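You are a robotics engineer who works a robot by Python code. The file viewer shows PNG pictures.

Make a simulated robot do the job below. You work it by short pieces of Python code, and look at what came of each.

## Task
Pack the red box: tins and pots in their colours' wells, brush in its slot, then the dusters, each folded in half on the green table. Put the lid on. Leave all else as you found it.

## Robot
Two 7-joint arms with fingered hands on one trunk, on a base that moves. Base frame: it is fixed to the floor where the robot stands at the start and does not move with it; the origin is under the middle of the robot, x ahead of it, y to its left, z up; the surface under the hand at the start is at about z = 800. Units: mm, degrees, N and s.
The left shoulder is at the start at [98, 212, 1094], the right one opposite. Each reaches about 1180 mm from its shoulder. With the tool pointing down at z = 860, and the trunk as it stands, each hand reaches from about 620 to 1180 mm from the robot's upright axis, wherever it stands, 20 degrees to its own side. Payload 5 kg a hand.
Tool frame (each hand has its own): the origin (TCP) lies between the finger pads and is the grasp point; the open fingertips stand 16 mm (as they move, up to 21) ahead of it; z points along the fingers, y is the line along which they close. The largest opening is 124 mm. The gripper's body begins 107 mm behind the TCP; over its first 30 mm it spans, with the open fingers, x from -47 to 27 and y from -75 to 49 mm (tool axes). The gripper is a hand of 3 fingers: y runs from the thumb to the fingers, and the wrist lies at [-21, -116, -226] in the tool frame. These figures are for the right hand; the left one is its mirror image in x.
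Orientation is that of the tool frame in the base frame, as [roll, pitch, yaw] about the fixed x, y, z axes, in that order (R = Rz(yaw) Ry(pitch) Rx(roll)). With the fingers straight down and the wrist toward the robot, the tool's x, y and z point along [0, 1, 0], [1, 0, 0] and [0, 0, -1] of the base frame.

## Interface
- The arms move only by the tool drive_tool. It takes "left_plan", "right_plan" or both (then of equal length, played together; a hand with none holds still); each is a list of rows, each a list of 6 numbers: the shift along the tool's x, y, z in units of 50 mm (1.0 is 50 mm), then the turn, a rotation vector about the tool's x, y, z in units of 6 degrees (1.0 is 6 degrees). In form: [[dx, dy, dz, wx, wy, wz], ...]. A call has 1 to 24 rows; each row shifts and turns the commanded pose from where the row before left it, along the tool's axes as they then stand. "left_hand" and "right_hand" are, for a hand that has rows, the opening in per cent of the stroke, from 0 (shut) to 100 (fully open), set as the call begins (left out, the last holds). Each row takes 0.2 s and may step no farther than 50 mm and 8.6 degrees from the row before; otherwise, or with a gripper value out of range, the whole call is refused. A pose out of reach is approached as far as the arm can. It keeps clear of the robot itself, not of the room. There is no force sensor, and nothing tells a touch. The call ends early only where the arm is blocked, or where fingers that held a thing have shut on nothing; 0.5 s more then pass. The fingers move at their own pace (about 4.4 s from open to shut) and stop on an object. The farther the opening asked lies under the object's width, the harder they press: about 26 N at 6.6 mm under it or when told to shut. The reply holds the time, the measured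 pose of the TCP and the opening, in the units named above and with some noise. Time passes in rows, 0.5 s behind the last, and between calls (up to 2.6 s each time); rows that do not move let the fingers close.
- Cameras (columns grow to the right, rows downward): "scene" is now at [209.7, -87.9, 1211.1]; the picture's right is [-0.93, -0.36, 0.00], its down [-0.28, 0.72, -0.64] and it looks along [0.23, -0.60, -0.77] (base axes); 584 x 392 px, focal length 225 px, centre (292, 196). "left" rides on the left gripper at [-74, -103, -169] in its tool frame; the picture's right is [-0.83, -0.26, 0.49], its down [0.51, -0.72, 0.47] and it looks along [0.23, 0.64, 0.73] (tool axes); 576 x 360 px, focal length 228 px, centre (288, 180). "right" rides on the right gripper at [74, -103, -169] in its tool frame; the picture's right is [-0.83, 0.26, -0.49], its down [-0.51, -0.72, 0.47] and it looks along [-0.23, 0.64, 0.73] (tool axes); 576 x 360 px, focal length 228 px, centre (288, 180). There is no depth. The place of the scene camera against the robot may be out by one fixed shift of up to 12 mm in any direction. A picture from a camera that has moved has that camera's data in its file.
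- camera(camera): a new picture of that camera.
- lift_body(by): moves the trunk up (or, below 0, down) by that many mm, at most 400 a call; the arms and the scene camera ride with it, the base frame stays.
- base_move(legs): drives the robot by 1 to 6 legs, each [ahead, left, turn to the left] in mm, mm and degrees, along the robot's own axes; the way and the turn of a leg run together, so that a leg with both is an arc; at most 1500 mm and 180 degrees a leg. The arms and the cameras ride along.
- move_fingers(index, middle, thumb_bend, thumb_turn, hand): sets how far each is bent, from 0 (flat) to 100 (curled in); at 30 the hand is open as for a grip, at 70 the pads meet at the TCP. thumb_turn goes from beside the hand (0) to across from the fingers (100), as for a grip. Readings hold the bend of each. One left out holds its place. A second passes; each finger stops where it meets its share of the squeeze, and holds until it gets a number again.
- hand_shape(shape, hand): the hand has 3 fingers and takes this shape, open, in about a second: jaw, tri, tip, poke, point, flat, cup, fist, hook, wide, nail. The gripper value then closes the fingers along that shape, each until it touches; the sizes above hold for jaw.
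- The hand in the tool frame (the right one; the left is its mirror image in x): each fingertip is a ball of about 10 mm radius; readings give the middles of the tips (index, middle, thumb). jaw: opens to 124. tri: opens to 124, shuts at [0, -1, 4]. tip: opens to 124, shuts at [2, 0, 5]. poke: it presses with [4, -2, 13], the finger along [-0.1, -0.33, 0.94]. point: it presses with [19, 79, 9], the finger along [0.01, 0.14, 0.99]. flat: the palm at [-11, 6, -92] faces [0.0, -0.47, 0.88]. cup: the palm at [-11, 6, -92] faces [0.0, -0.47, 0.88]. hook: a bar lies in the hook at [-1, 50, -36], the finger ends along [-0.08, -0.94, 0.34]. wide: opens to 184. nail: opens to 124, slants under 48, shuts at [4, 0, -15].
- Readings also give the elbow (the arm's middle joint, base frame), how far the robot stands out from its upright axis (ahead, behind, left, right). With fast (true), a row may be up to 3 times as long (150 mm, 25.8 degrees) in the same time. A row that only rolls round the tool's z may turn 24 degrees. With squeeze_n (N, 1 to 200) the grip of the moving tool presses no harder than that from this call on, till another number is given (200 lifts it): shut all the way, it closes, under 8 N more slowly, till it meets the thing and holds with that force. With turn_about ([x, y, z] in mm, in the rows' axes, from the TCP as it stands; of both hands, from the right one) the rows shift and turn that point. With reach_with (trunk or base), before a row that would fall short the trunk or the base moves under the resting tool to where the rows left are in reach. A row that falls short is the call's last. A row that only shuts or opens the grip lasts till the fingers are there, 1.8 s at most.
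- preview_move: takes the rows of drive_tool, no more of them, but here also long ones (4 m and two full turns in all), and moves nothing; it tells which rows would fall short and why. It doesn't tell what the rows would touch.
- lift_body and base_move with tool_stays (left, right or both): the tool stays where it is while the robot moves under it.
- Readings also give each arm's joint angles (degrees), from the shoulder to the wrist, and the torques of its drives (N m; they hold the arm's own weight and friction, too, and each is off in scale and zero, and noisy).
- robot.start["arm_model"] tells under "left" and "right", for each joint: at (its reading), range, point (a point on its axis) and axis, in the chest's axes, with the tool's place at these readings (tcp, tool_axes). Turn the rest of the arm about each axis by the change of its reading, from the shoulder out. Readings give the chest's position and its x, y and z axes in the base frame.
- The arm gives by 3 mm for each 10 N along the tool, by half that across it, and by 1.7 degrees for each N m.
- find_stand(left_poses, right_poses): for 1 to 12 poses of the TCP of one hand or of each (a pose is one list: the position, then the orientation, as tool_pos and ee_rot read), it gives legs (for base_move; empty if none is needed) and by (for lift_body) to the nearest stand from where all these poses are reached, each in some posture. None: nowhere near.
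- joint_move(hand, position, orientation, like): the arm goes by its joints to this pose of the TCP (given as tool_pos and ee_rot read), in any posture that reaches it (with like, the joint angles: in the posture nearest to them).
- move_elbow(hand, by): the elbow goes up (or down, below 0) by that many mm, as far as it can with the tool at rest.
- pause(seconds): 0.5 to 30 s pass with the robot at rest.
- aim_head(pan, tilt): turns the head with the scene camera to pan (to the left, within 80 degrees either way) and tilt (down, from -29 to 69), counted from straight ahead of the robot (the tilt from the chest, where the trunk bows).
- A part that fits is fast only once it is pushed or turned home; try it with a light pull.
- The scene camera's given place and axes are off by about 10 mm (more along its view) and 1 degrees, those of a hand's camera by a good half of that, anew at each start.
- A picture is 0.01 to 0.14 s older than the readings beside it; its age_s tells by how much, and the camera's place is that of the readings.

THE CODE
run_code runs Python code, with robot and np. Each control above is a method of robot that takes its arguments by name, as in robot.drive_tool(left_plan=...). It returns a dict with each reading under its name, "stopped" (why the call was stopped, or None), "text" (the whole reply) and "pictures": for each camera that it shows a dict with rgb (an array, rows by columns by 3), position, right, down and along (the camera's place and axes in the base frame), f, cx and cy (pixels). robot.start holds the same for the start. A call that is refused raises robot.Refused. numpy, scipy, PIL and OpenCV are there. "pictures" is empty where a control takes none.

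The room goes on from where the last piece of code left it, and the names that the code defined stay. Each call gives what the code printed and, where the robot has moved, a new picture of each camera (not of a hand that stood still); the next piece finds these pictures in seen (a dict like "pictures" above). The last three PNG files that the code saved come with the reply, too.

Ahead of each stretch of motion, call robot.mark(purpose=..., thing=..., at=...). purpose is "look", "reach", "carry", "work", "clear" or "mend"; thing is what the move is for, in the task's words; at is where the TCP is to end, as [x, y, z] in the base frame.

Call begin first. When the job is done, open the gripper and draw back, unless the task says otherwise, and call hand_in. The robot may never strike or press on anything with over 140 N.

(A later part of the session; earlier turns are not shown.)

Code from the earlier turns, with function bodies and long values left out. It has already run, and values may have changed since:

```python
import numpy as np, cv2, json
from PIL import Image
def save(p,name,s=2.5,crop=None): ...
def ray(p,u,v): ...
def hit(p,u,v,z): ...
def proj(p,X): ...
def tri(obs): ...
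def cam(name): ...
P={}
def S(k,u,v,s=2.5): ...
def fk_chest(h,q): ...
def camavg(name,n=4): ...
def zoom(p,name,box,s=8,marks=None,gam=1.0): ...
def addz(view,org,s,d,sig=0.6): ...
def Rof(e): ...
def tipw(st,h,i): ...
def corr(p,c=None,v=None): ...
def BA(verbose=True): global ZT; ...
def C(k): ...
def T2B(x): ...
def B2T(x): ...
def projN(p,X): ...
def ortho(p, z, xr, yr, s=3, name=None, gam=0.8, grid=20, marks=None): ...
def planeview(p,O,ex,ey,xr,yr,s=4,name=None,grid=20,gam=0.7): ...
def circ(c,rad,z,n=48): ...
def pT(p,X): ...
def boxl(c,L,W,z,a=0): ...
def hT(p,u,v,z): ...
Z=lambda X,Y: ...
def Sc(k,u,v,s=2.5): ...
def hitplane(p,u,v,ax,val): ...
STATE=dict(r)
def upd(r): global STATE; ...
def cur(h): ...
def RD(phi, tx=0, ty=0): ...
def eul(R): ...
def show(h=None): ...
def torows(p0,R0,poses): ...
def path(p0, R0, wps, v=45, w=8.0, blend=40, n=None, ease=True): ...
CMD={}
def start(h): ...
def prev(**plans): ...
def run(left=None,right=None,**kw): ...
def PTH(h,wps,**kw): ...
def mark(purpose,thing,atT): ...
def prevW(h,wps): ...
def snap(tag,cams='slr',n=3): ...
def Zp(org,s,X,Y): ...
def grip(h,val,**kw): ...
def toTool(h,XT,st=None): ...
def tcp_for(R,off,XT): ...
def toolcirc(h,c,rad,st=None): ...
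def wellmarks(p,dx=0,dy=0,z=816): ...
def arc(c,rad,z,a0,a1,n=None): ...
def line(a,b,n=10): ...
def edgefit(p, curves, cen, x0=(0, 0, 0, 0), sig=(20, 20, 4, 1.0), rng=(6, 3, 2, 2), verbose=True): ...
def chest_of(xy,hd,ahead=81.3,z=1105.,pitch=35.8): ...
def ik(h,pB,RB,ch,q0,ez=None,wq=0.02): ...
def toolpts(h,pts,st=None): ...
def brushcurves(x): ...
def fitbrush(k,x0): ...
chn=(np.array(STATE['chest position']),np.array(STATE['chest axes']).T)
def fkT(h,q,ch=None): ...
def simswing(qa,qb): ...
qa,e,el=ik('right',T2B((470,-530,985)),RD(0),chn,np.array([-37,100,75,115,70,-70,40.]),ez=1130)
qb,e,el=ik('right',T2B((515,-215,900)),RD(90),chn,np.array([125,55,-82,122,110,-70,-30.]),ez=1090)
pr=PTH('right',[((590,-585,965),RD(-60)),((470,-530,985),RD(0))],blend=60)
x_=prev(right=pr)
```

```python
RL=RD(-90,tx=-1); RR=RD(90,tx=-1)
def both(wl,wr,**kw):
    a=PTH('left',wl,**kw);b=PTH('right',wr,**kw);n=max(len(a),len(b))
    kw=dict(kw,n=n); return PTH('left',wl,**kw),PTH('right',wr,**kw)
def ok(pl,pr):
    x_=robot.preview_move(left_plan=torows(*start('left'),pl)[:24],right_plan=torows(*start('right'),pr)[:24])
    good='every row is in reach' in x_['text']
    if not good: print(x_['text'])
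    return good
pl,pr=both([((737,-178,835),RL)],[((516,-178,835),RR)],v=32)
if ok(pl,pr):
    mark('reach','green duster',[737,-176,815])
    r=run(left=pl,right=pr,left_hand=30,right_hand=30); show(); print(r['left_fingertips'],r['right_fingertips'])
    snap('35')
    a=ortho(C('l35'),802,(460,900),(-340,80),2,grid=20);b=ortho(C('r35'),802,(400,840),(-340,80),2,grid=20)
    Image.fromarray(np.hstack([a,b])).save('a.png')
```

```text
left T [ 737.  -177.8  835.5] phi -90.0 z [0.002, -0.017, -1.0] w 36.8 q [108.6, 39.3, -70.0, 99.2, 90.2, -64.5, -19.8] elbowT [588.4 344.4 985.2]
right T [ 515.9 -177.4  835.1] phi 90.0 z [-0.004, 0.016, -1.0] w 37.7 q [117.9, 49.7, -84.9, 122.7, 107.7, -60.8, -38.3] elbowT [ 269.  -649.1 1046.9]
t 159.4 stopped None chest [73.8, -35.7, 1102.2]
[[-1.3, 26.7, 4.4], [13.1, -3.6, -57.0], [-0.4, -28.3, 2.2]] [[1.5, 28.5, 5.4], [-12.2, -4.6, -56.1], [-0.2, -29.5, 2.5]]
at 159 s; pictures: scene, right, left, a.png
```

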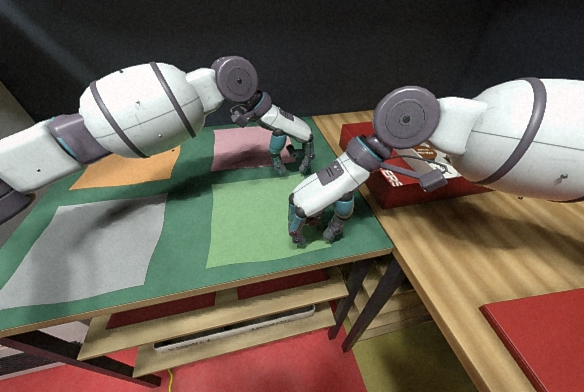

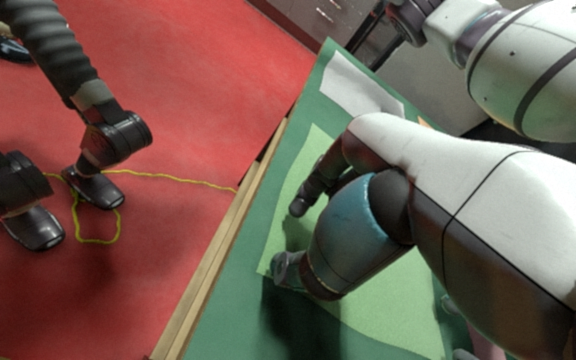

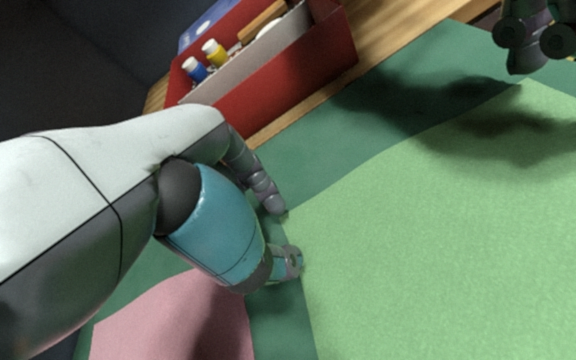

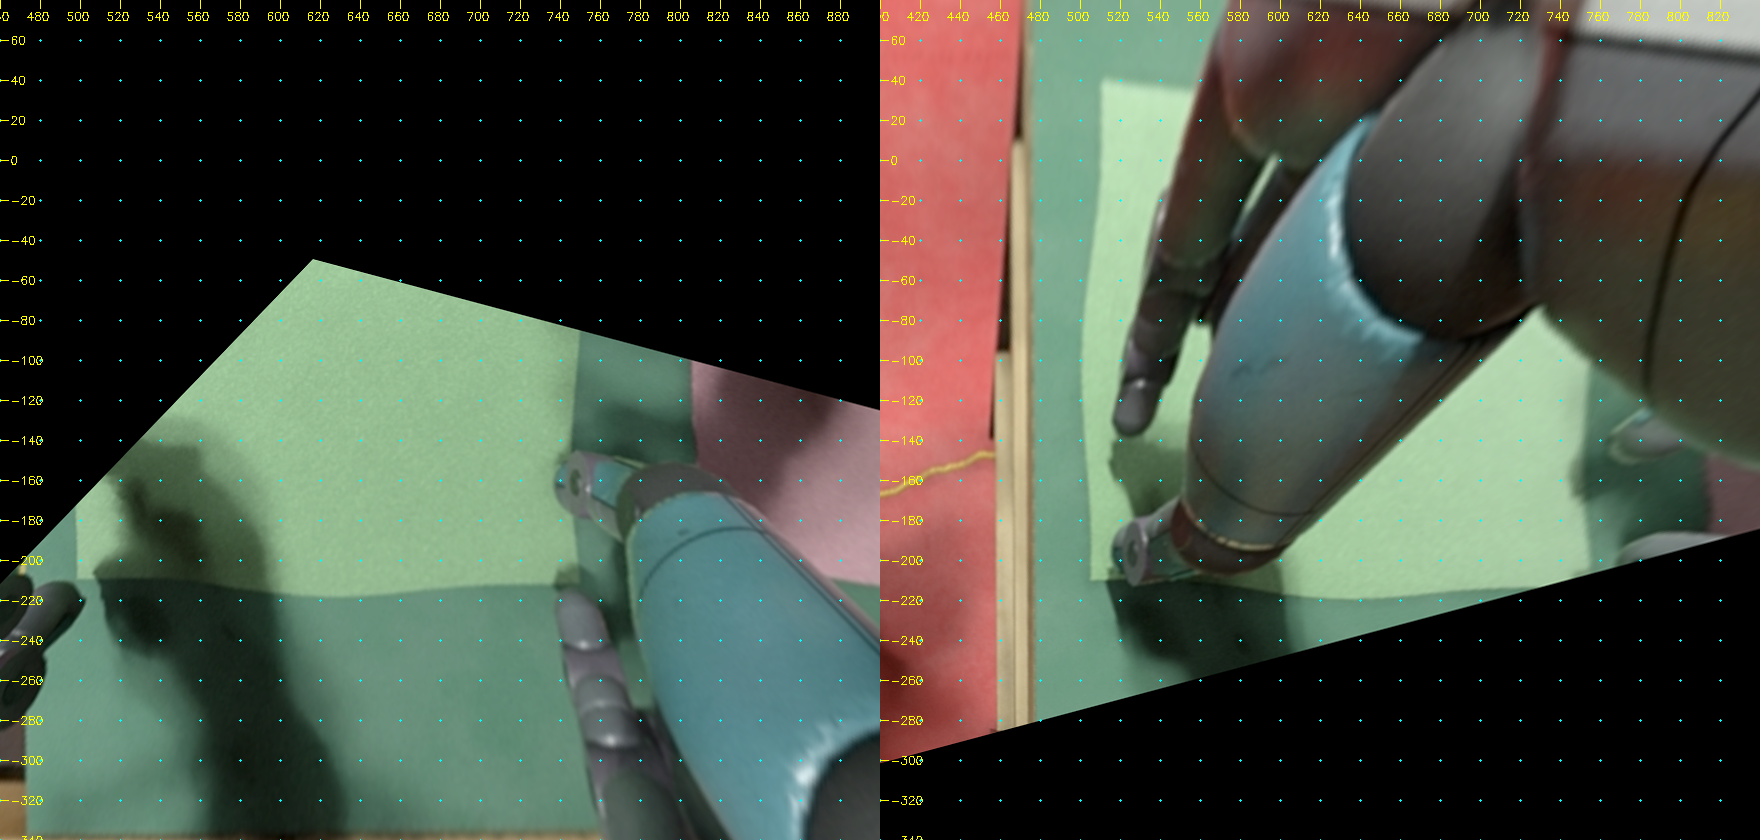

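```python
tq0={h:np.array(STATE[h+'_joint torques']) for h in('left','right')}
pl,pr=both([((735,-179,815.5),RL)],[((518.5,-178,812),RR)],v=8)
r=run(left=pl,right=pr); show(); print(r['left_fingertips'],r['right_fingertips'])
for h in tq0: print(h,np.round(np.array(STATE[h+'_joint torques'])-tq0[h],2).tolist())
snap('36',n=2)
a=[cv2.resize(P[k]['rgb'][150:320,200:380],None,fx=4,fy=4,interpolation=cv2.INTER_CUBIC) for k in('l36','r36')]
Image.fromarray((255*(np.hstack(a)/255.)**0.7).astype(np.uint8)).save('a.png')
```

```text
left T [ 734.  -179.2  820.7] phi -90.0 z [0.004, -0.014, -1.0] w 37.7 q [107.4, 39.1, -70.4, 99.1, 89.1, -63.8, -20.0] elbowT [586.5 343.  977. ]
right T [ 517.9 -178.   818.3] phi 89.8 z [0.0, 0.009, -1.0] w 38.6 q [117.3, 49.5, -86.3, 122.2, 106.2, -59.7, -38.9] elbowT [ 269.9 -647.9 1042. ]
t 160.5 stopped None chest [72.1, -34.9, 1102.5]
[[-1.0, 27.6, 4.8], [13.1, -3.6, -57.0], [-0.7, -29.2, 2.7]] [[1.5, 28.5, 5.4], [-12.2, -4.6, -56.1], [-0.2, -29.5, 2.5]]
left [-3.96, -0.04, -2.66, -0.8, -0.38, -0.35, -0.06]
right [-7.26, -0.87, -7.01, -0.07, -0.92, -0.6, -0.25]
at 161 s; pictures: scene, right, left, a.png
```

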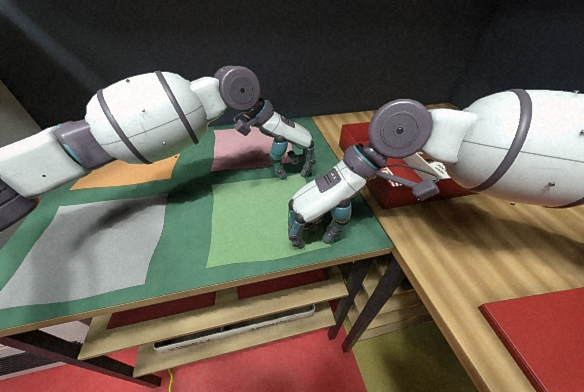

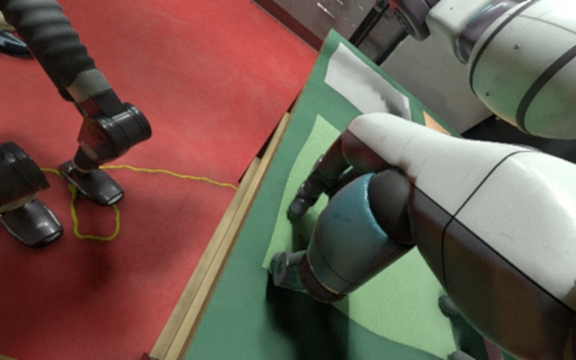

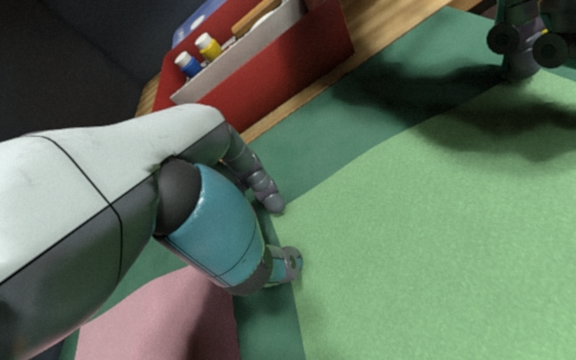

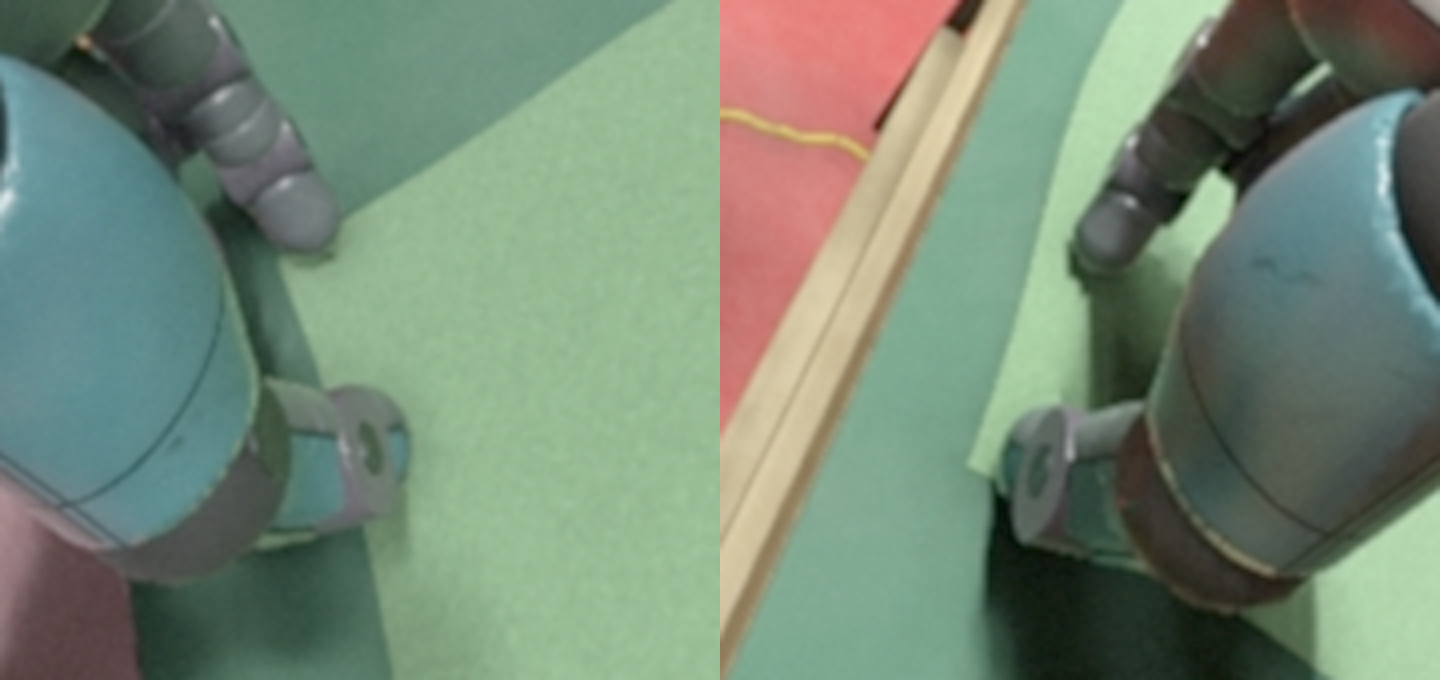

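```python
mark('work','green duster',[735,20,840])
def seq(h,pts,R): return [(T2B(q),R) for q in pts]
r=run(left=seq('left',[(735,-179,818)]*8,RL),right=seq('right',[(518.5,-178,815.5)]*8,RR),left_hand=0,right_hand=0,squeeze_n=20); show(); print(r['left_fingertips'],r['right_fingertips'])
snap('37',n=2)
def handzoom(tag,name='a.png',box=(150,320,200,380),s=4):
    a=[cv2.resize(P[k+tag]['rgb'][box[0]:box[1],box[2]:box[3]],None,fx=s,fy=s,interpolation=cv2.INTER_CUBIC) for k in 'lr']
    Image.fromarray((255*(np.hstack(a)/255.)**0.7).astype(np.uint8)).save(name)
handzoom('37'); zoom(P['s37'],'b.png',(190,130,370,290),6,gam=0.7)
```

```text
left T [ 734.4 -178.3  818.7] phi -89.9 z [0.0, -0.017, -1.0] w 12.5 q [107.2, 39.3, -70.2, 99.3, 89.2, -63.6, -20.0] elbowT [586.3 345.  975.9]
right T [ 518.2 -177.9  816.1] phi 90.0 z [-0.004, 0.014, -1.0] w 9.6 q [117.0, 49.6, -86.2, 122.1, 106.5, -59.7, -39.2] elbowT [ 270.1 -648.  1040. ]
t 162.6 stopped None chest [73.7, -35.9, 1101.8]
[[-12.0, -6.1, 0.2], [12.5, -4.6, -60.2], [1.4, -11.7, 0.0]] [[4.3, 0.9, 1.7], [-12.6, -5.4, -65.8], [0.5, -12.9, 1.1]]
at 163 s; pictures: scene, right, left, a.png, b.png
```

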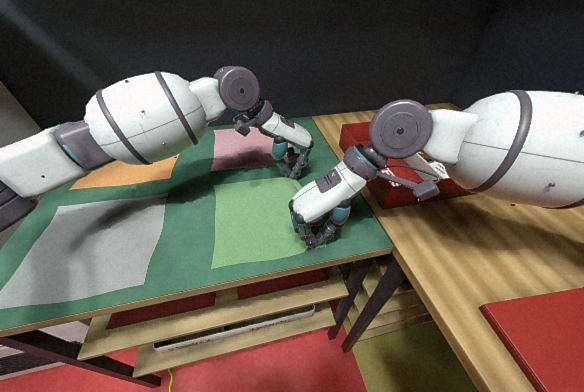

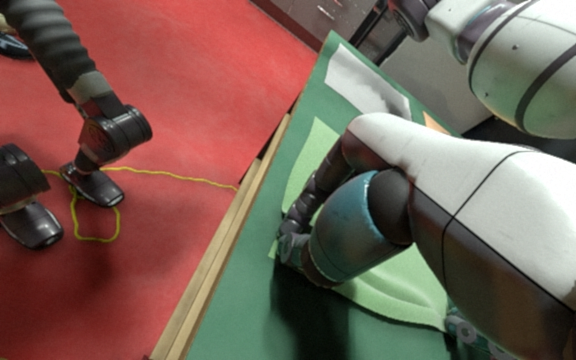

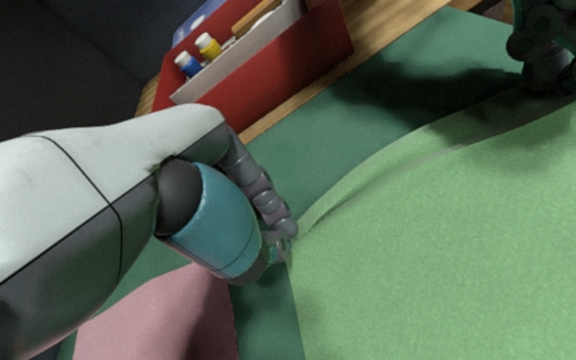

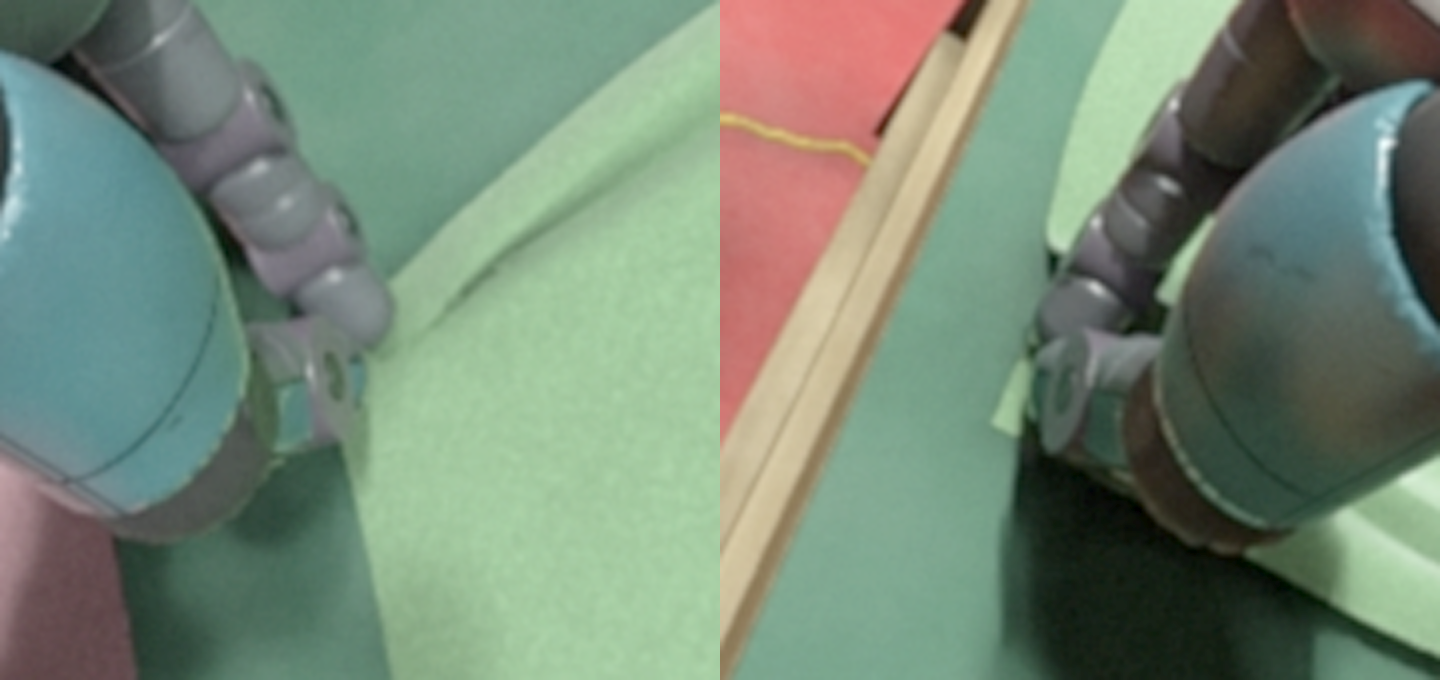

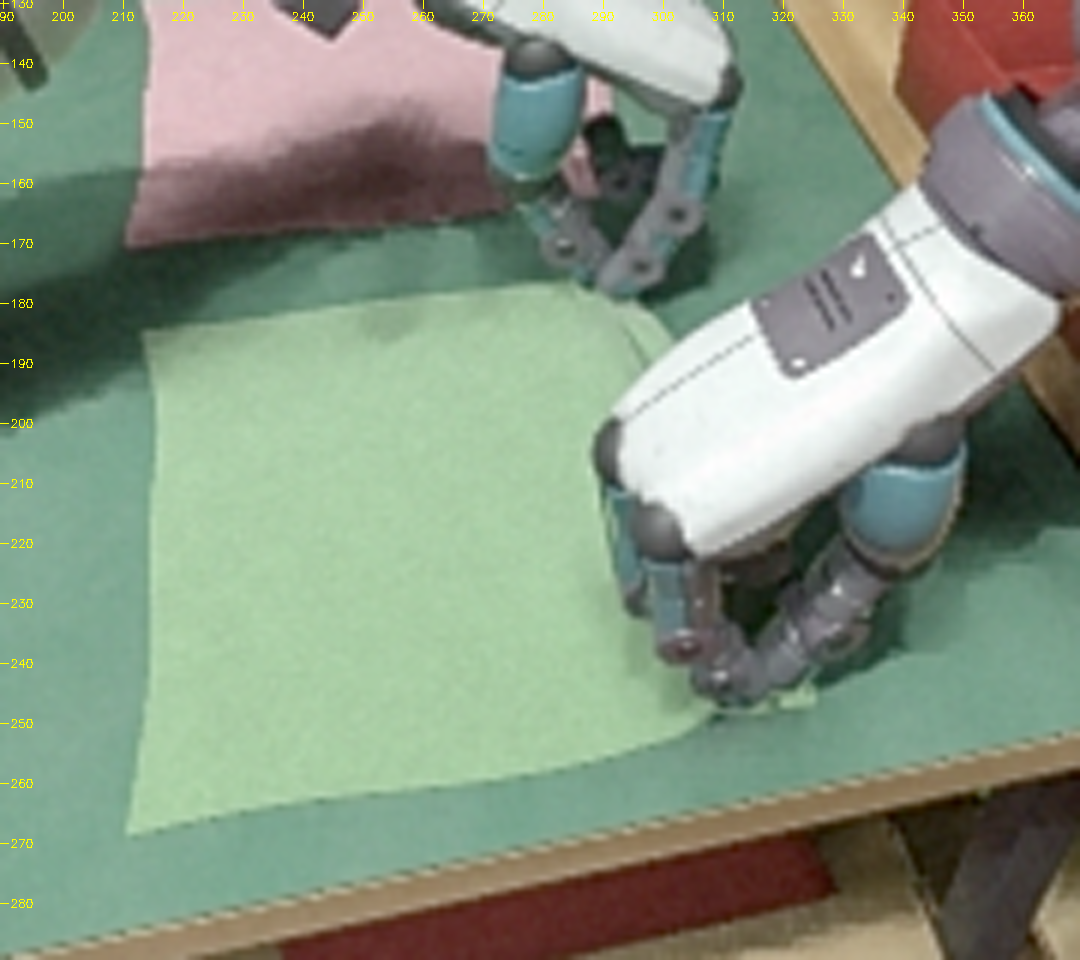

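```python
pl,pr=both([((733,-168,862),RL)],[((520,-168,860),RR)],v=12)
r=run(left=pl,right=pr); show(); print(r['left_fingertips'],r['right_fingertips'])
snap('38',n=2)
handzoom('38'); zoom(P['s38'],'b.png',(190,110,370,290),6,gam=0.7)
```

```text
STOPPED stopped in row 4 (left hand): the held thing left the tool; the commanded pose is now the measured one
left T [ 732.8 -170.   851.6] phi -90.0 z [0.002, -0.017, -1.0] w 0.0 q [108.9, 40.1, -68.7, 100.3, 90.7, -65.9, -19.2] elbowT [587.  351.4 990.1]
right T [ 519.5 -170.   849.3] phi 90.0 z [-0.004, 0.016, -1.0] w 0.0 q [119.5, 48.7, -84.9, 122.4, 108.6, -61.0, -37.3] elbowT [ 277.5 -644.3 1056.2]
t 164.3 stopped stopped in row 4 (left hand): the held thing left the tool; the commanded pose is now the measured one chest [73.4, -35.5, 1102.9]
[[-6.3, -2.8, 3.2], [12.9, -1.7, -72.0], [5.8, -12.0, 1.3]] [[4.7, -0.5, 2.5], [-13.1, -3.0, -71.0], [-0.7, -12.6, 3.1]]
at 164 s; pictures: scene, right, left, a.png, b.png
```

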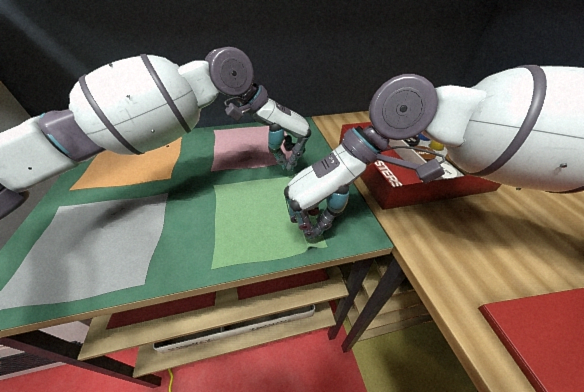

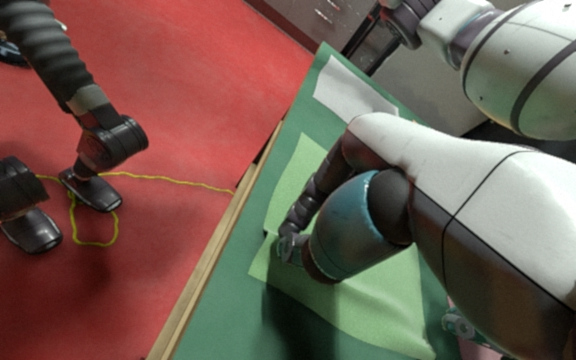

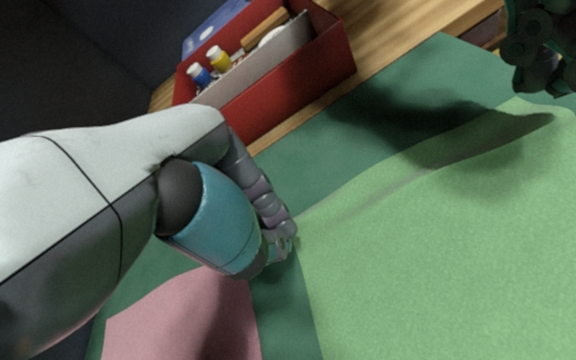

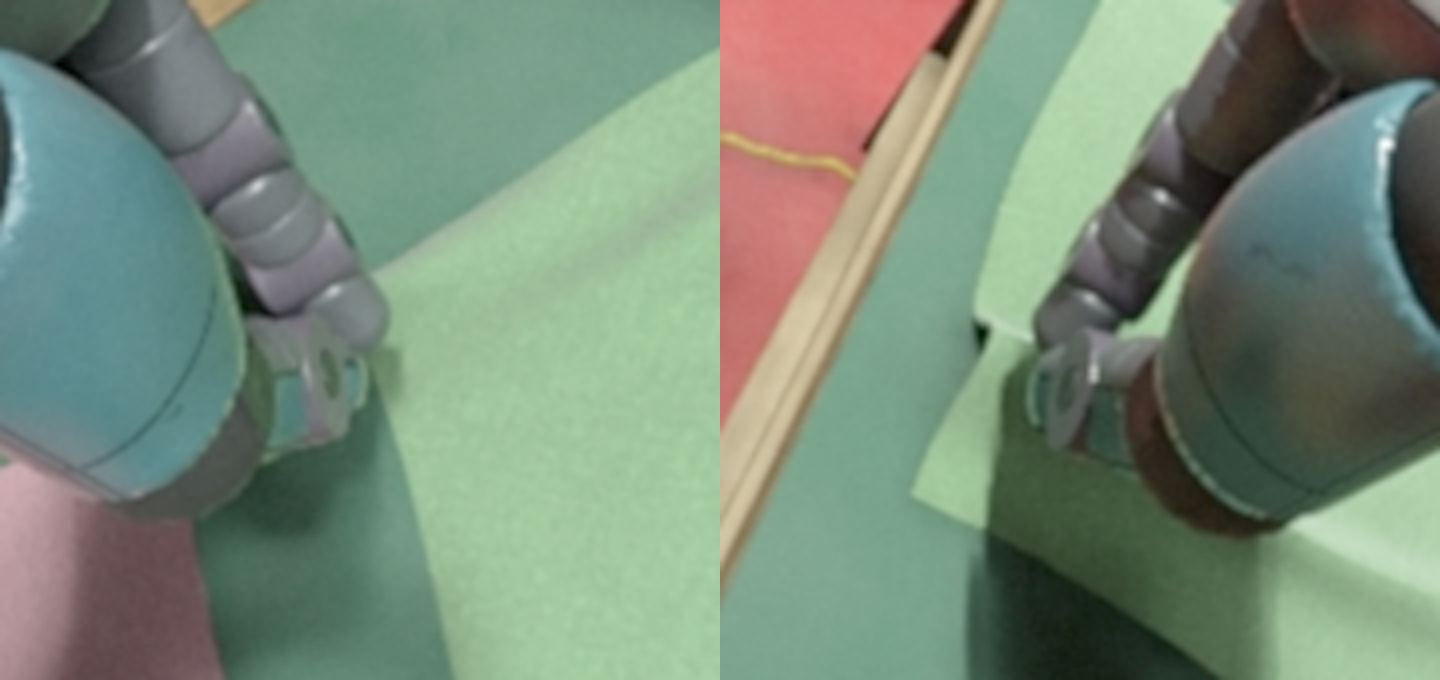

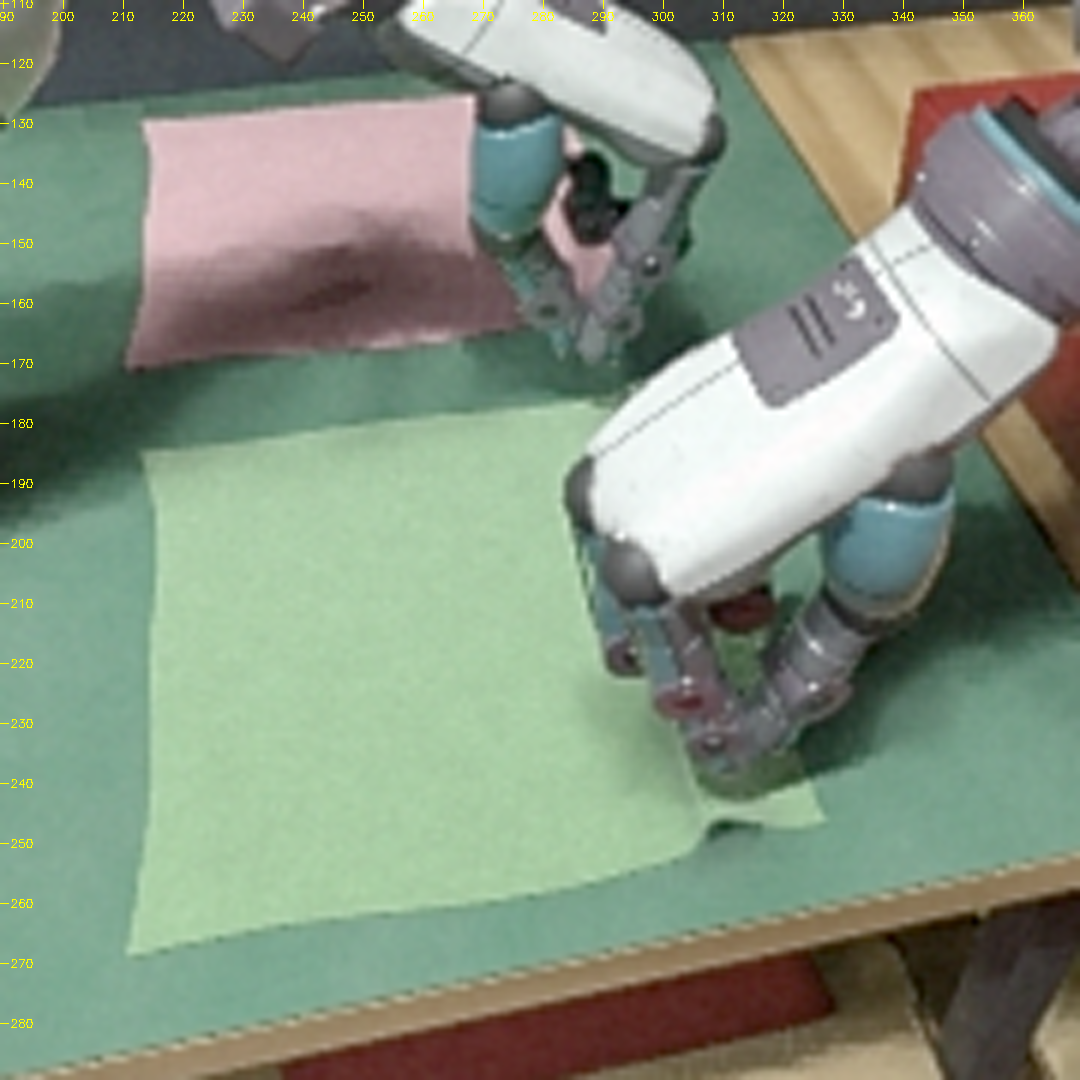

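```python
snap('38',n=6)
a=ortho(C('s37'),802,(460,820),(-260,80),2.2,grid=20);b=ortho(C('s38'),802,(460,820),(-260,80),2.2,grid=20)
Image.fromarray(np.hstack([a,b])).save('a.png')
a=ortho(C('l37'),805,(460,820),(-260,-40),3,grid=20);b=ortho(C('l38'),805,(460,820),(-260,-40),3,grid=20)
Image.fromarray(np.vstack([a,b])).save('b.png')
im=P['l38']['rgb'][60:330,280:576].astype(float)[...,1]; im=np.clip((im-130)*3,0,255).astype(np.uint8)
Image.fromarray(cv2.resize(im,None,fx=4,fy=4,interpolation=cv2.INTER_CUBIC)).save('c.png')
```

```text
at 164 s; pictures: a.png, b.png, c.png
```

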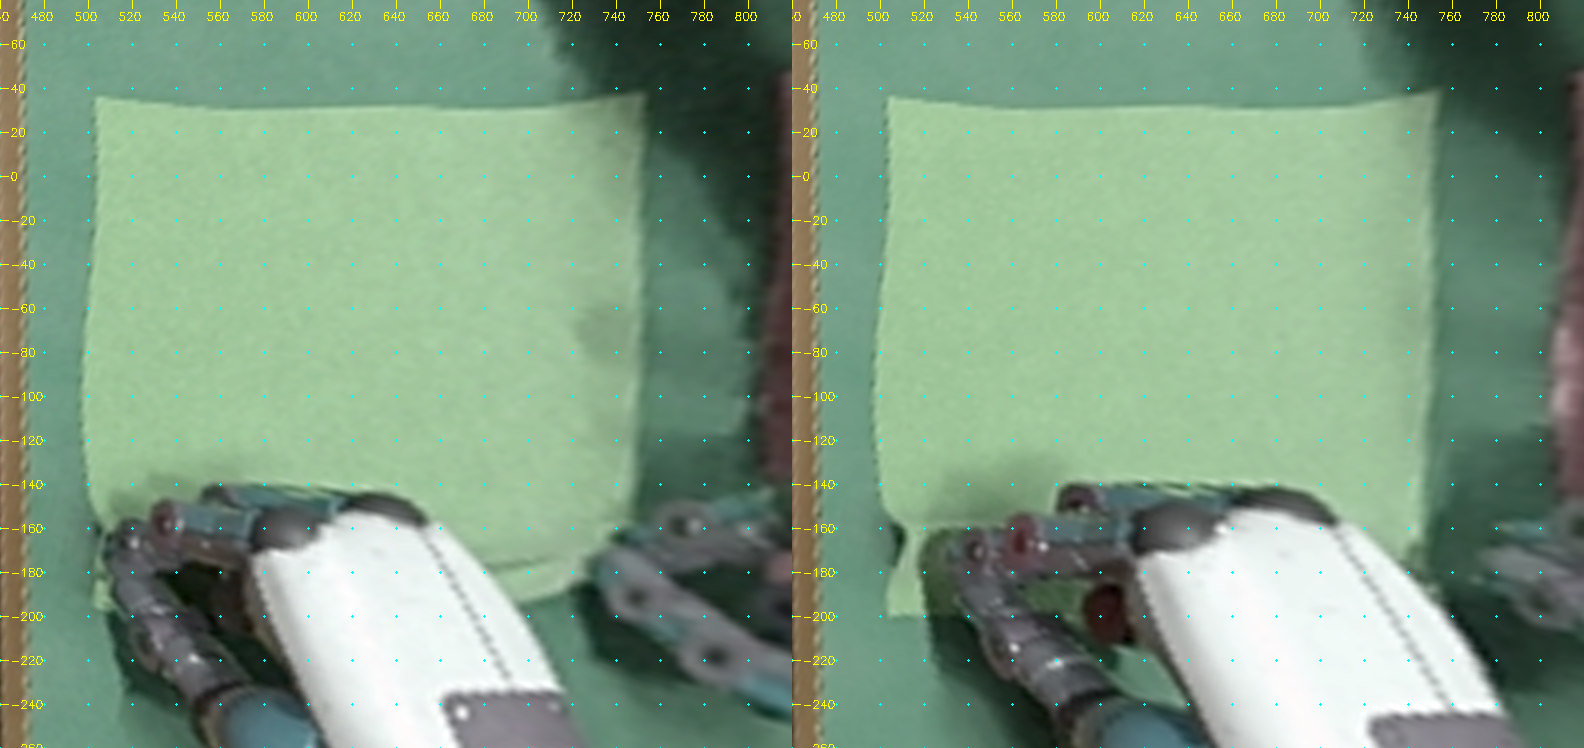

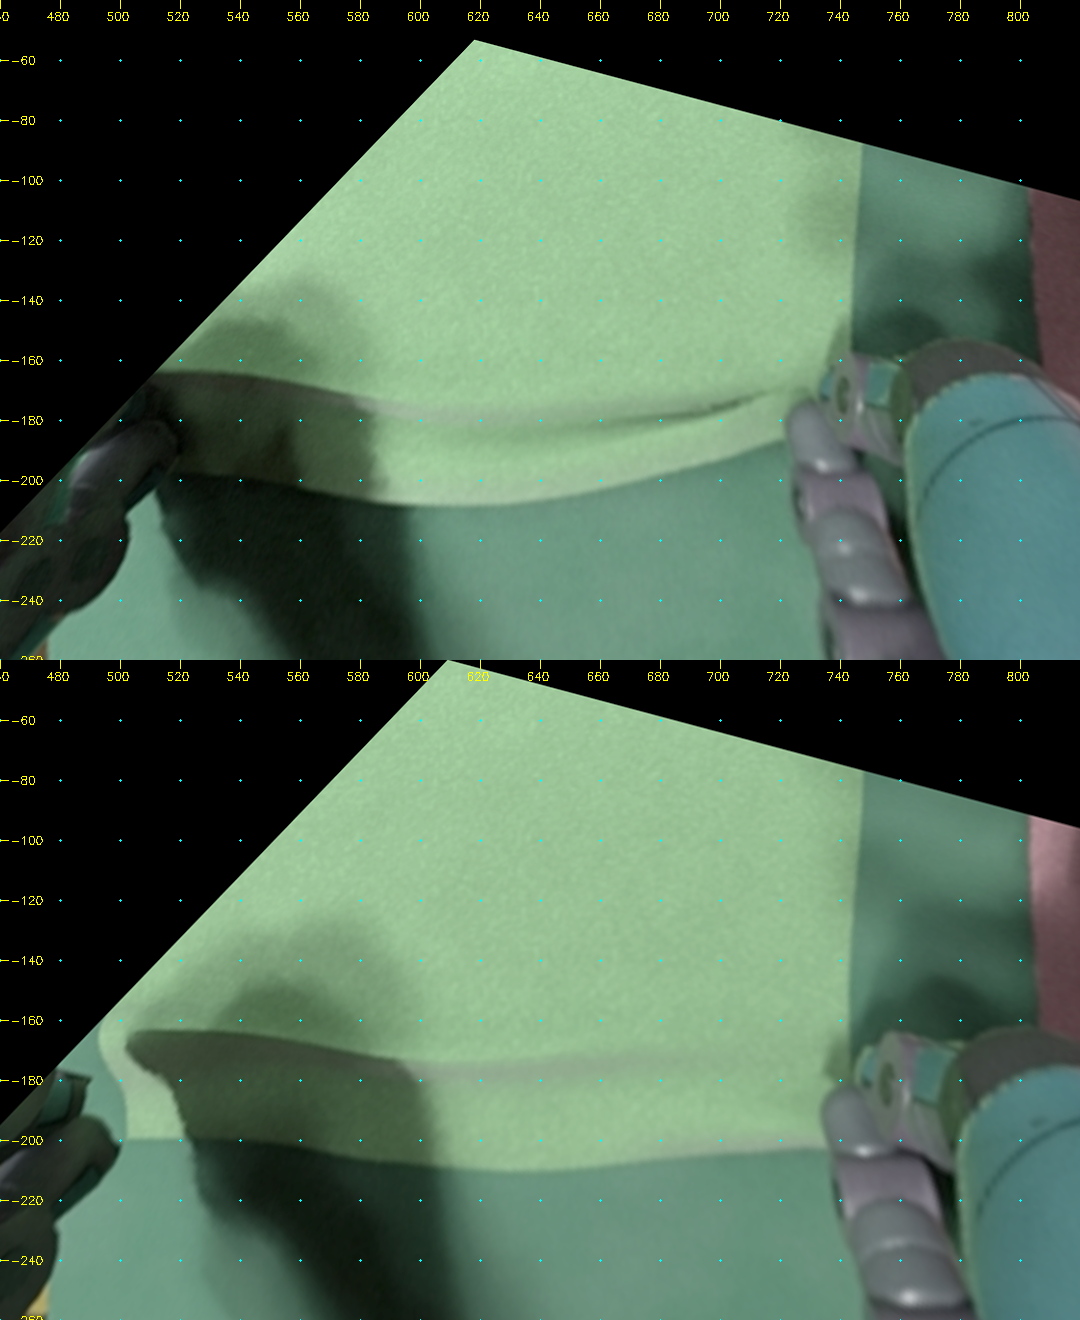

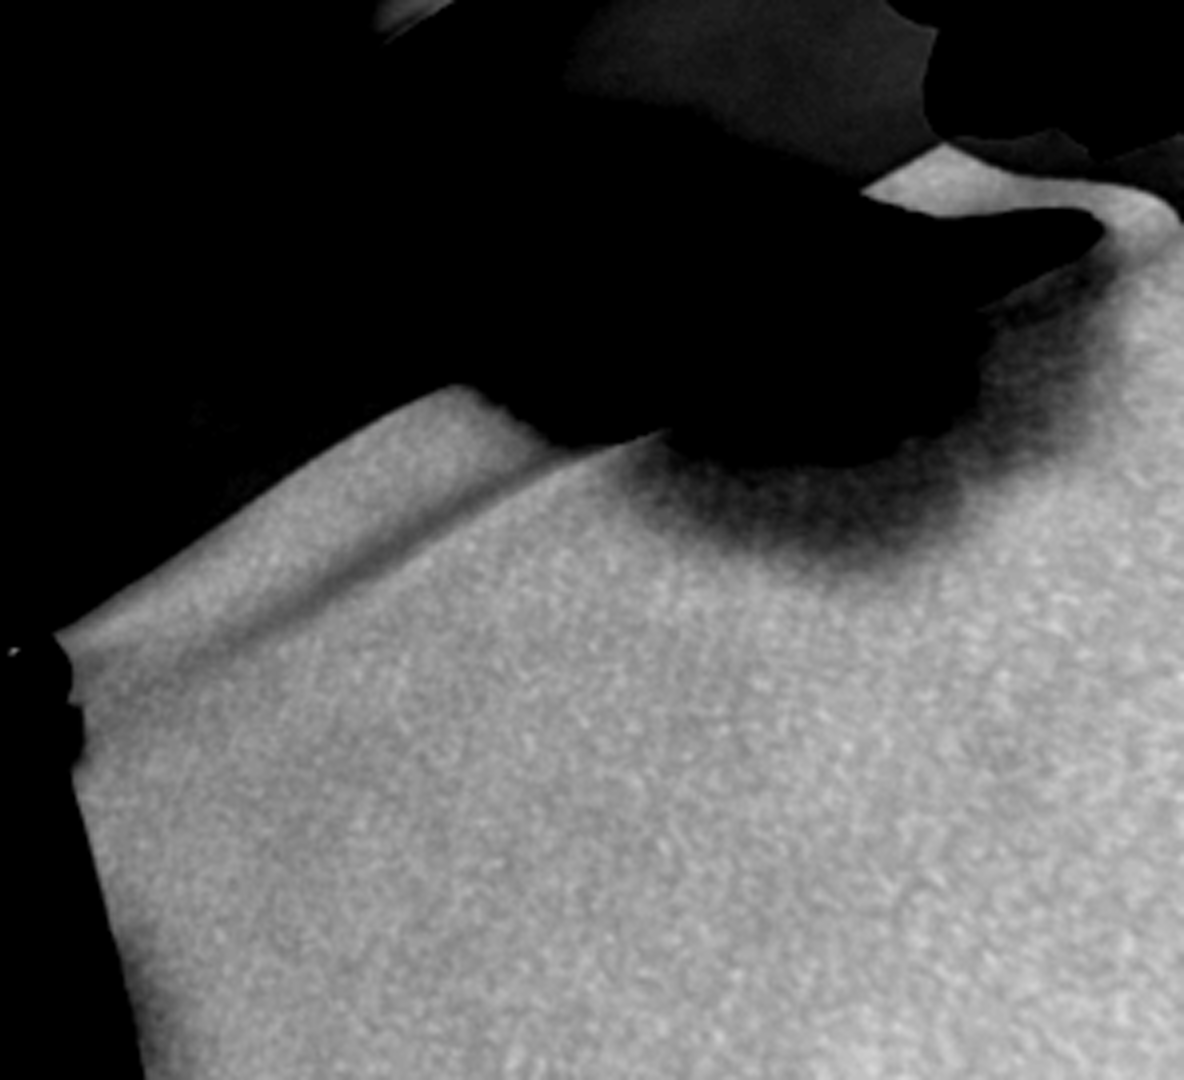

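```python
mark('mend','green duster',[724,-160,817])
upd(robot.hand_shape(shape='jaw',hand='left')); r=upd(robot.hand_shape(shape='jaw',hand='right'))
print(r['left_grip_width'],r['right_grip_width'])
def hold(h,n): return [start(h)]*n
pl,pr=both([((722,-163,832),RL)],[((519,-162,830),RR)],v=3,n=12)
r=run(left=pl,right=pr,left_hand=42,right_hand=42); show(); print(r['left_fingertips'],r['right_fingertips'])
pl,pr=both([((722,-163,817),RL)],[((519,-162,814.5),RR)],v=8)
r=run(left=pl,right=pr); show(); print(r['left_fingertips'],r['right_fingertips'])
snap('39',n=2); handzoom('39')
```

```text
122.7 118.0
left T [ 722.4 -163.4  832.2] phi -90.0 z [0.0, -0.016, -1.0] w 52.8 q [107.0, 41.3, -69.0, 102.3, 89.4, -64.7, -18.8] elbowT [580.3 361.1 979.8]
right T [ 518.3 -162.   830.9] phi 89.9 z [-0.003, 0.016, -1.0] w 52.2 q [118.0, 47.9, -85.7, 122.5, 106.4, -59.8, -36.7] elbowT [ 282.  -641.5 1045.9]
t 170.4 stopped None chest [73.7, -35.8, 1102.9]
[[-8.1, 34.8, 5.0], [14.2, 36.2, 5.1], [-0.3, -37.4, 3.4]] [[8.2, 35.4, 5.5], [-14.6, 36.0, 4.8], [-0.1, -37.0, 3.6]]
left T [ 721.6 -163.4  820.1] phi -90.0 z [0.004, -0.014, -1.0] w 52.8 q [106.1, 41.2, -69.2, 102.2, 88.6, -64.1, -19.1] elbowT [578.1 360.7 973.9]
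right T [ 518.1 -162.3  818.4] phi 89.9 z [-0.002, 0.009, -1.0] w 52.2 q [117.0, 47.8, -86.2, 122.4, 104.9, -59.4, -36.7] elbowT [ 281.8 -640.7 1040.2]
t 171.4 stopped None chest [72.9, -35.4, 1103.1]
[[-8.1, 34.8, 5.0], [14.2, 36.2, 5.1], [1.1, -36.9, 2.8]] [[8.2, 35.4, 5.5], [-14.6, 36.0, 4.8], [-0.1, -37.0, 3.6]]
at 171 s; pictures: scene, right, left, a.png
```

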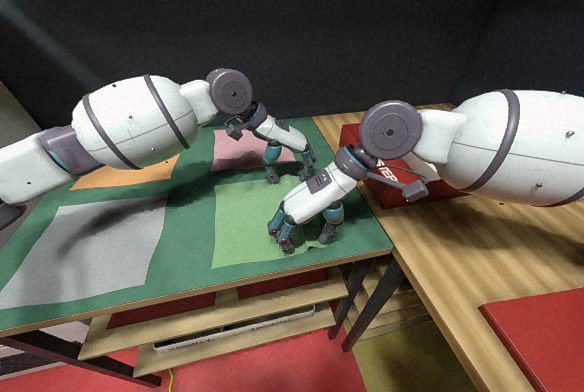

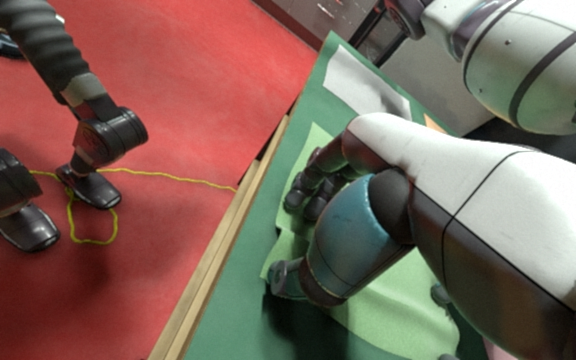

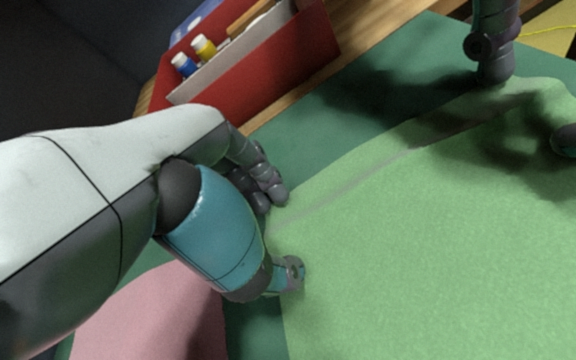

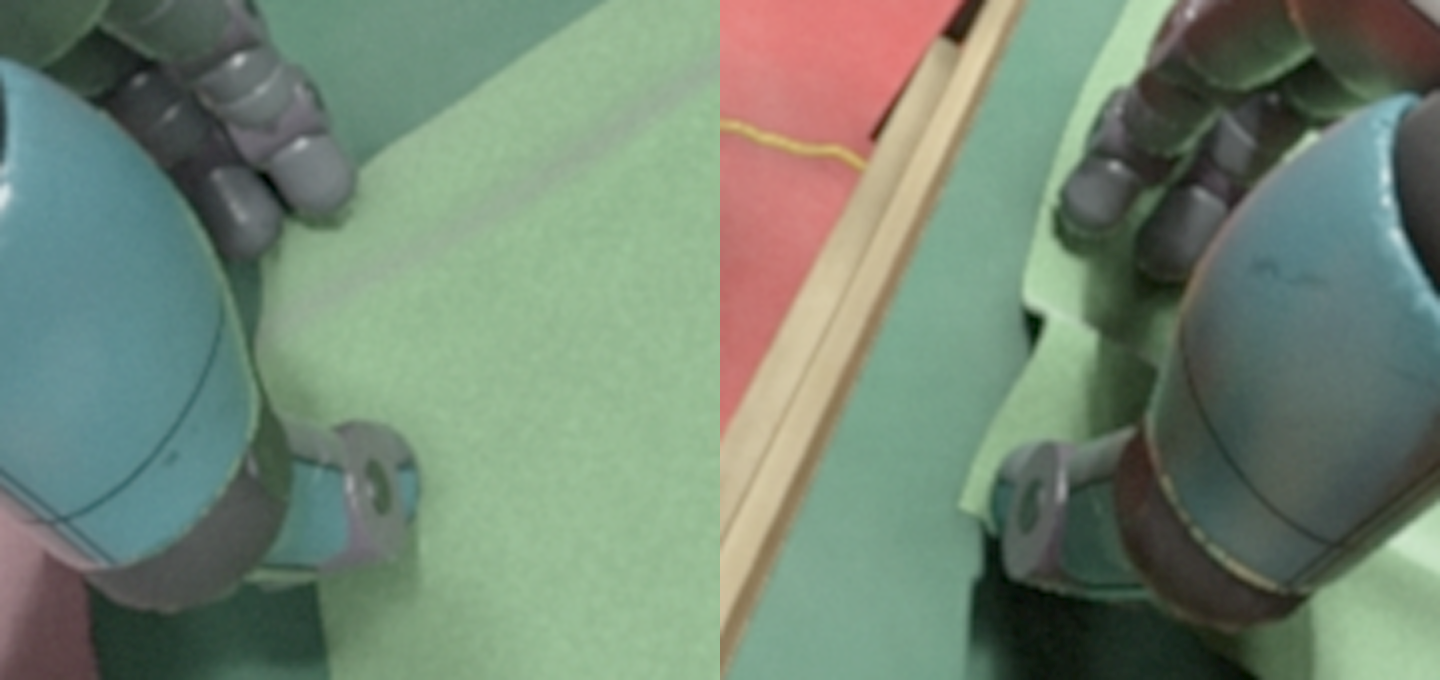

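```python
mark('work','green duster',[722,30,840])
dy=np.minimum(np.arange(1,13)*2.0,18)
r=run(left=seq('left',[(722,-163+d,817.3) for d in dy],RL),right=seq('right',[(519,-162+d,815) for d in dy],RR),left_hand=0,right_hand=0); show(); print(r['left_fingertips'],r['right_fingertips'])
snap('40',n=2)
handzoom('40'); zoom(P['s40'],'b.png',(190,110,370,290),6,gam=0.7)
```

```text
left T [ 721.9 -146.3  821.4] phi -90.0 z [0.004, -0.021, -1.0] w 0.0 q [105.4, 43.2, -68.5, 103.2, 89.5, -64.0, -20.4] elbowT [571.5 375.8 974.1]
right T [ 518.5 -144.5  817.5] phi 90.0 z [0.002, 0.012, -1.0] w 5.2 q [117.4, 46.0, -87.0, 122.6, 103.7, -58.1, -34.8] elbowT [ 294.5 -632.  1040.8]
t 174.3 stopped None chest [72.7, -35.3, 1104.0]
[[-7.3, 14.2, 5.1], [16.1, 5.8, 6.2], [-1.1, -6.9, 3.3]] [[5.2, -5.3, 2.1], [-15.4, -1.5, 1.6], [0.7, -24.1, 2.0]]
at 175 s; pictures: scene, right, left, a.png, b.png
```

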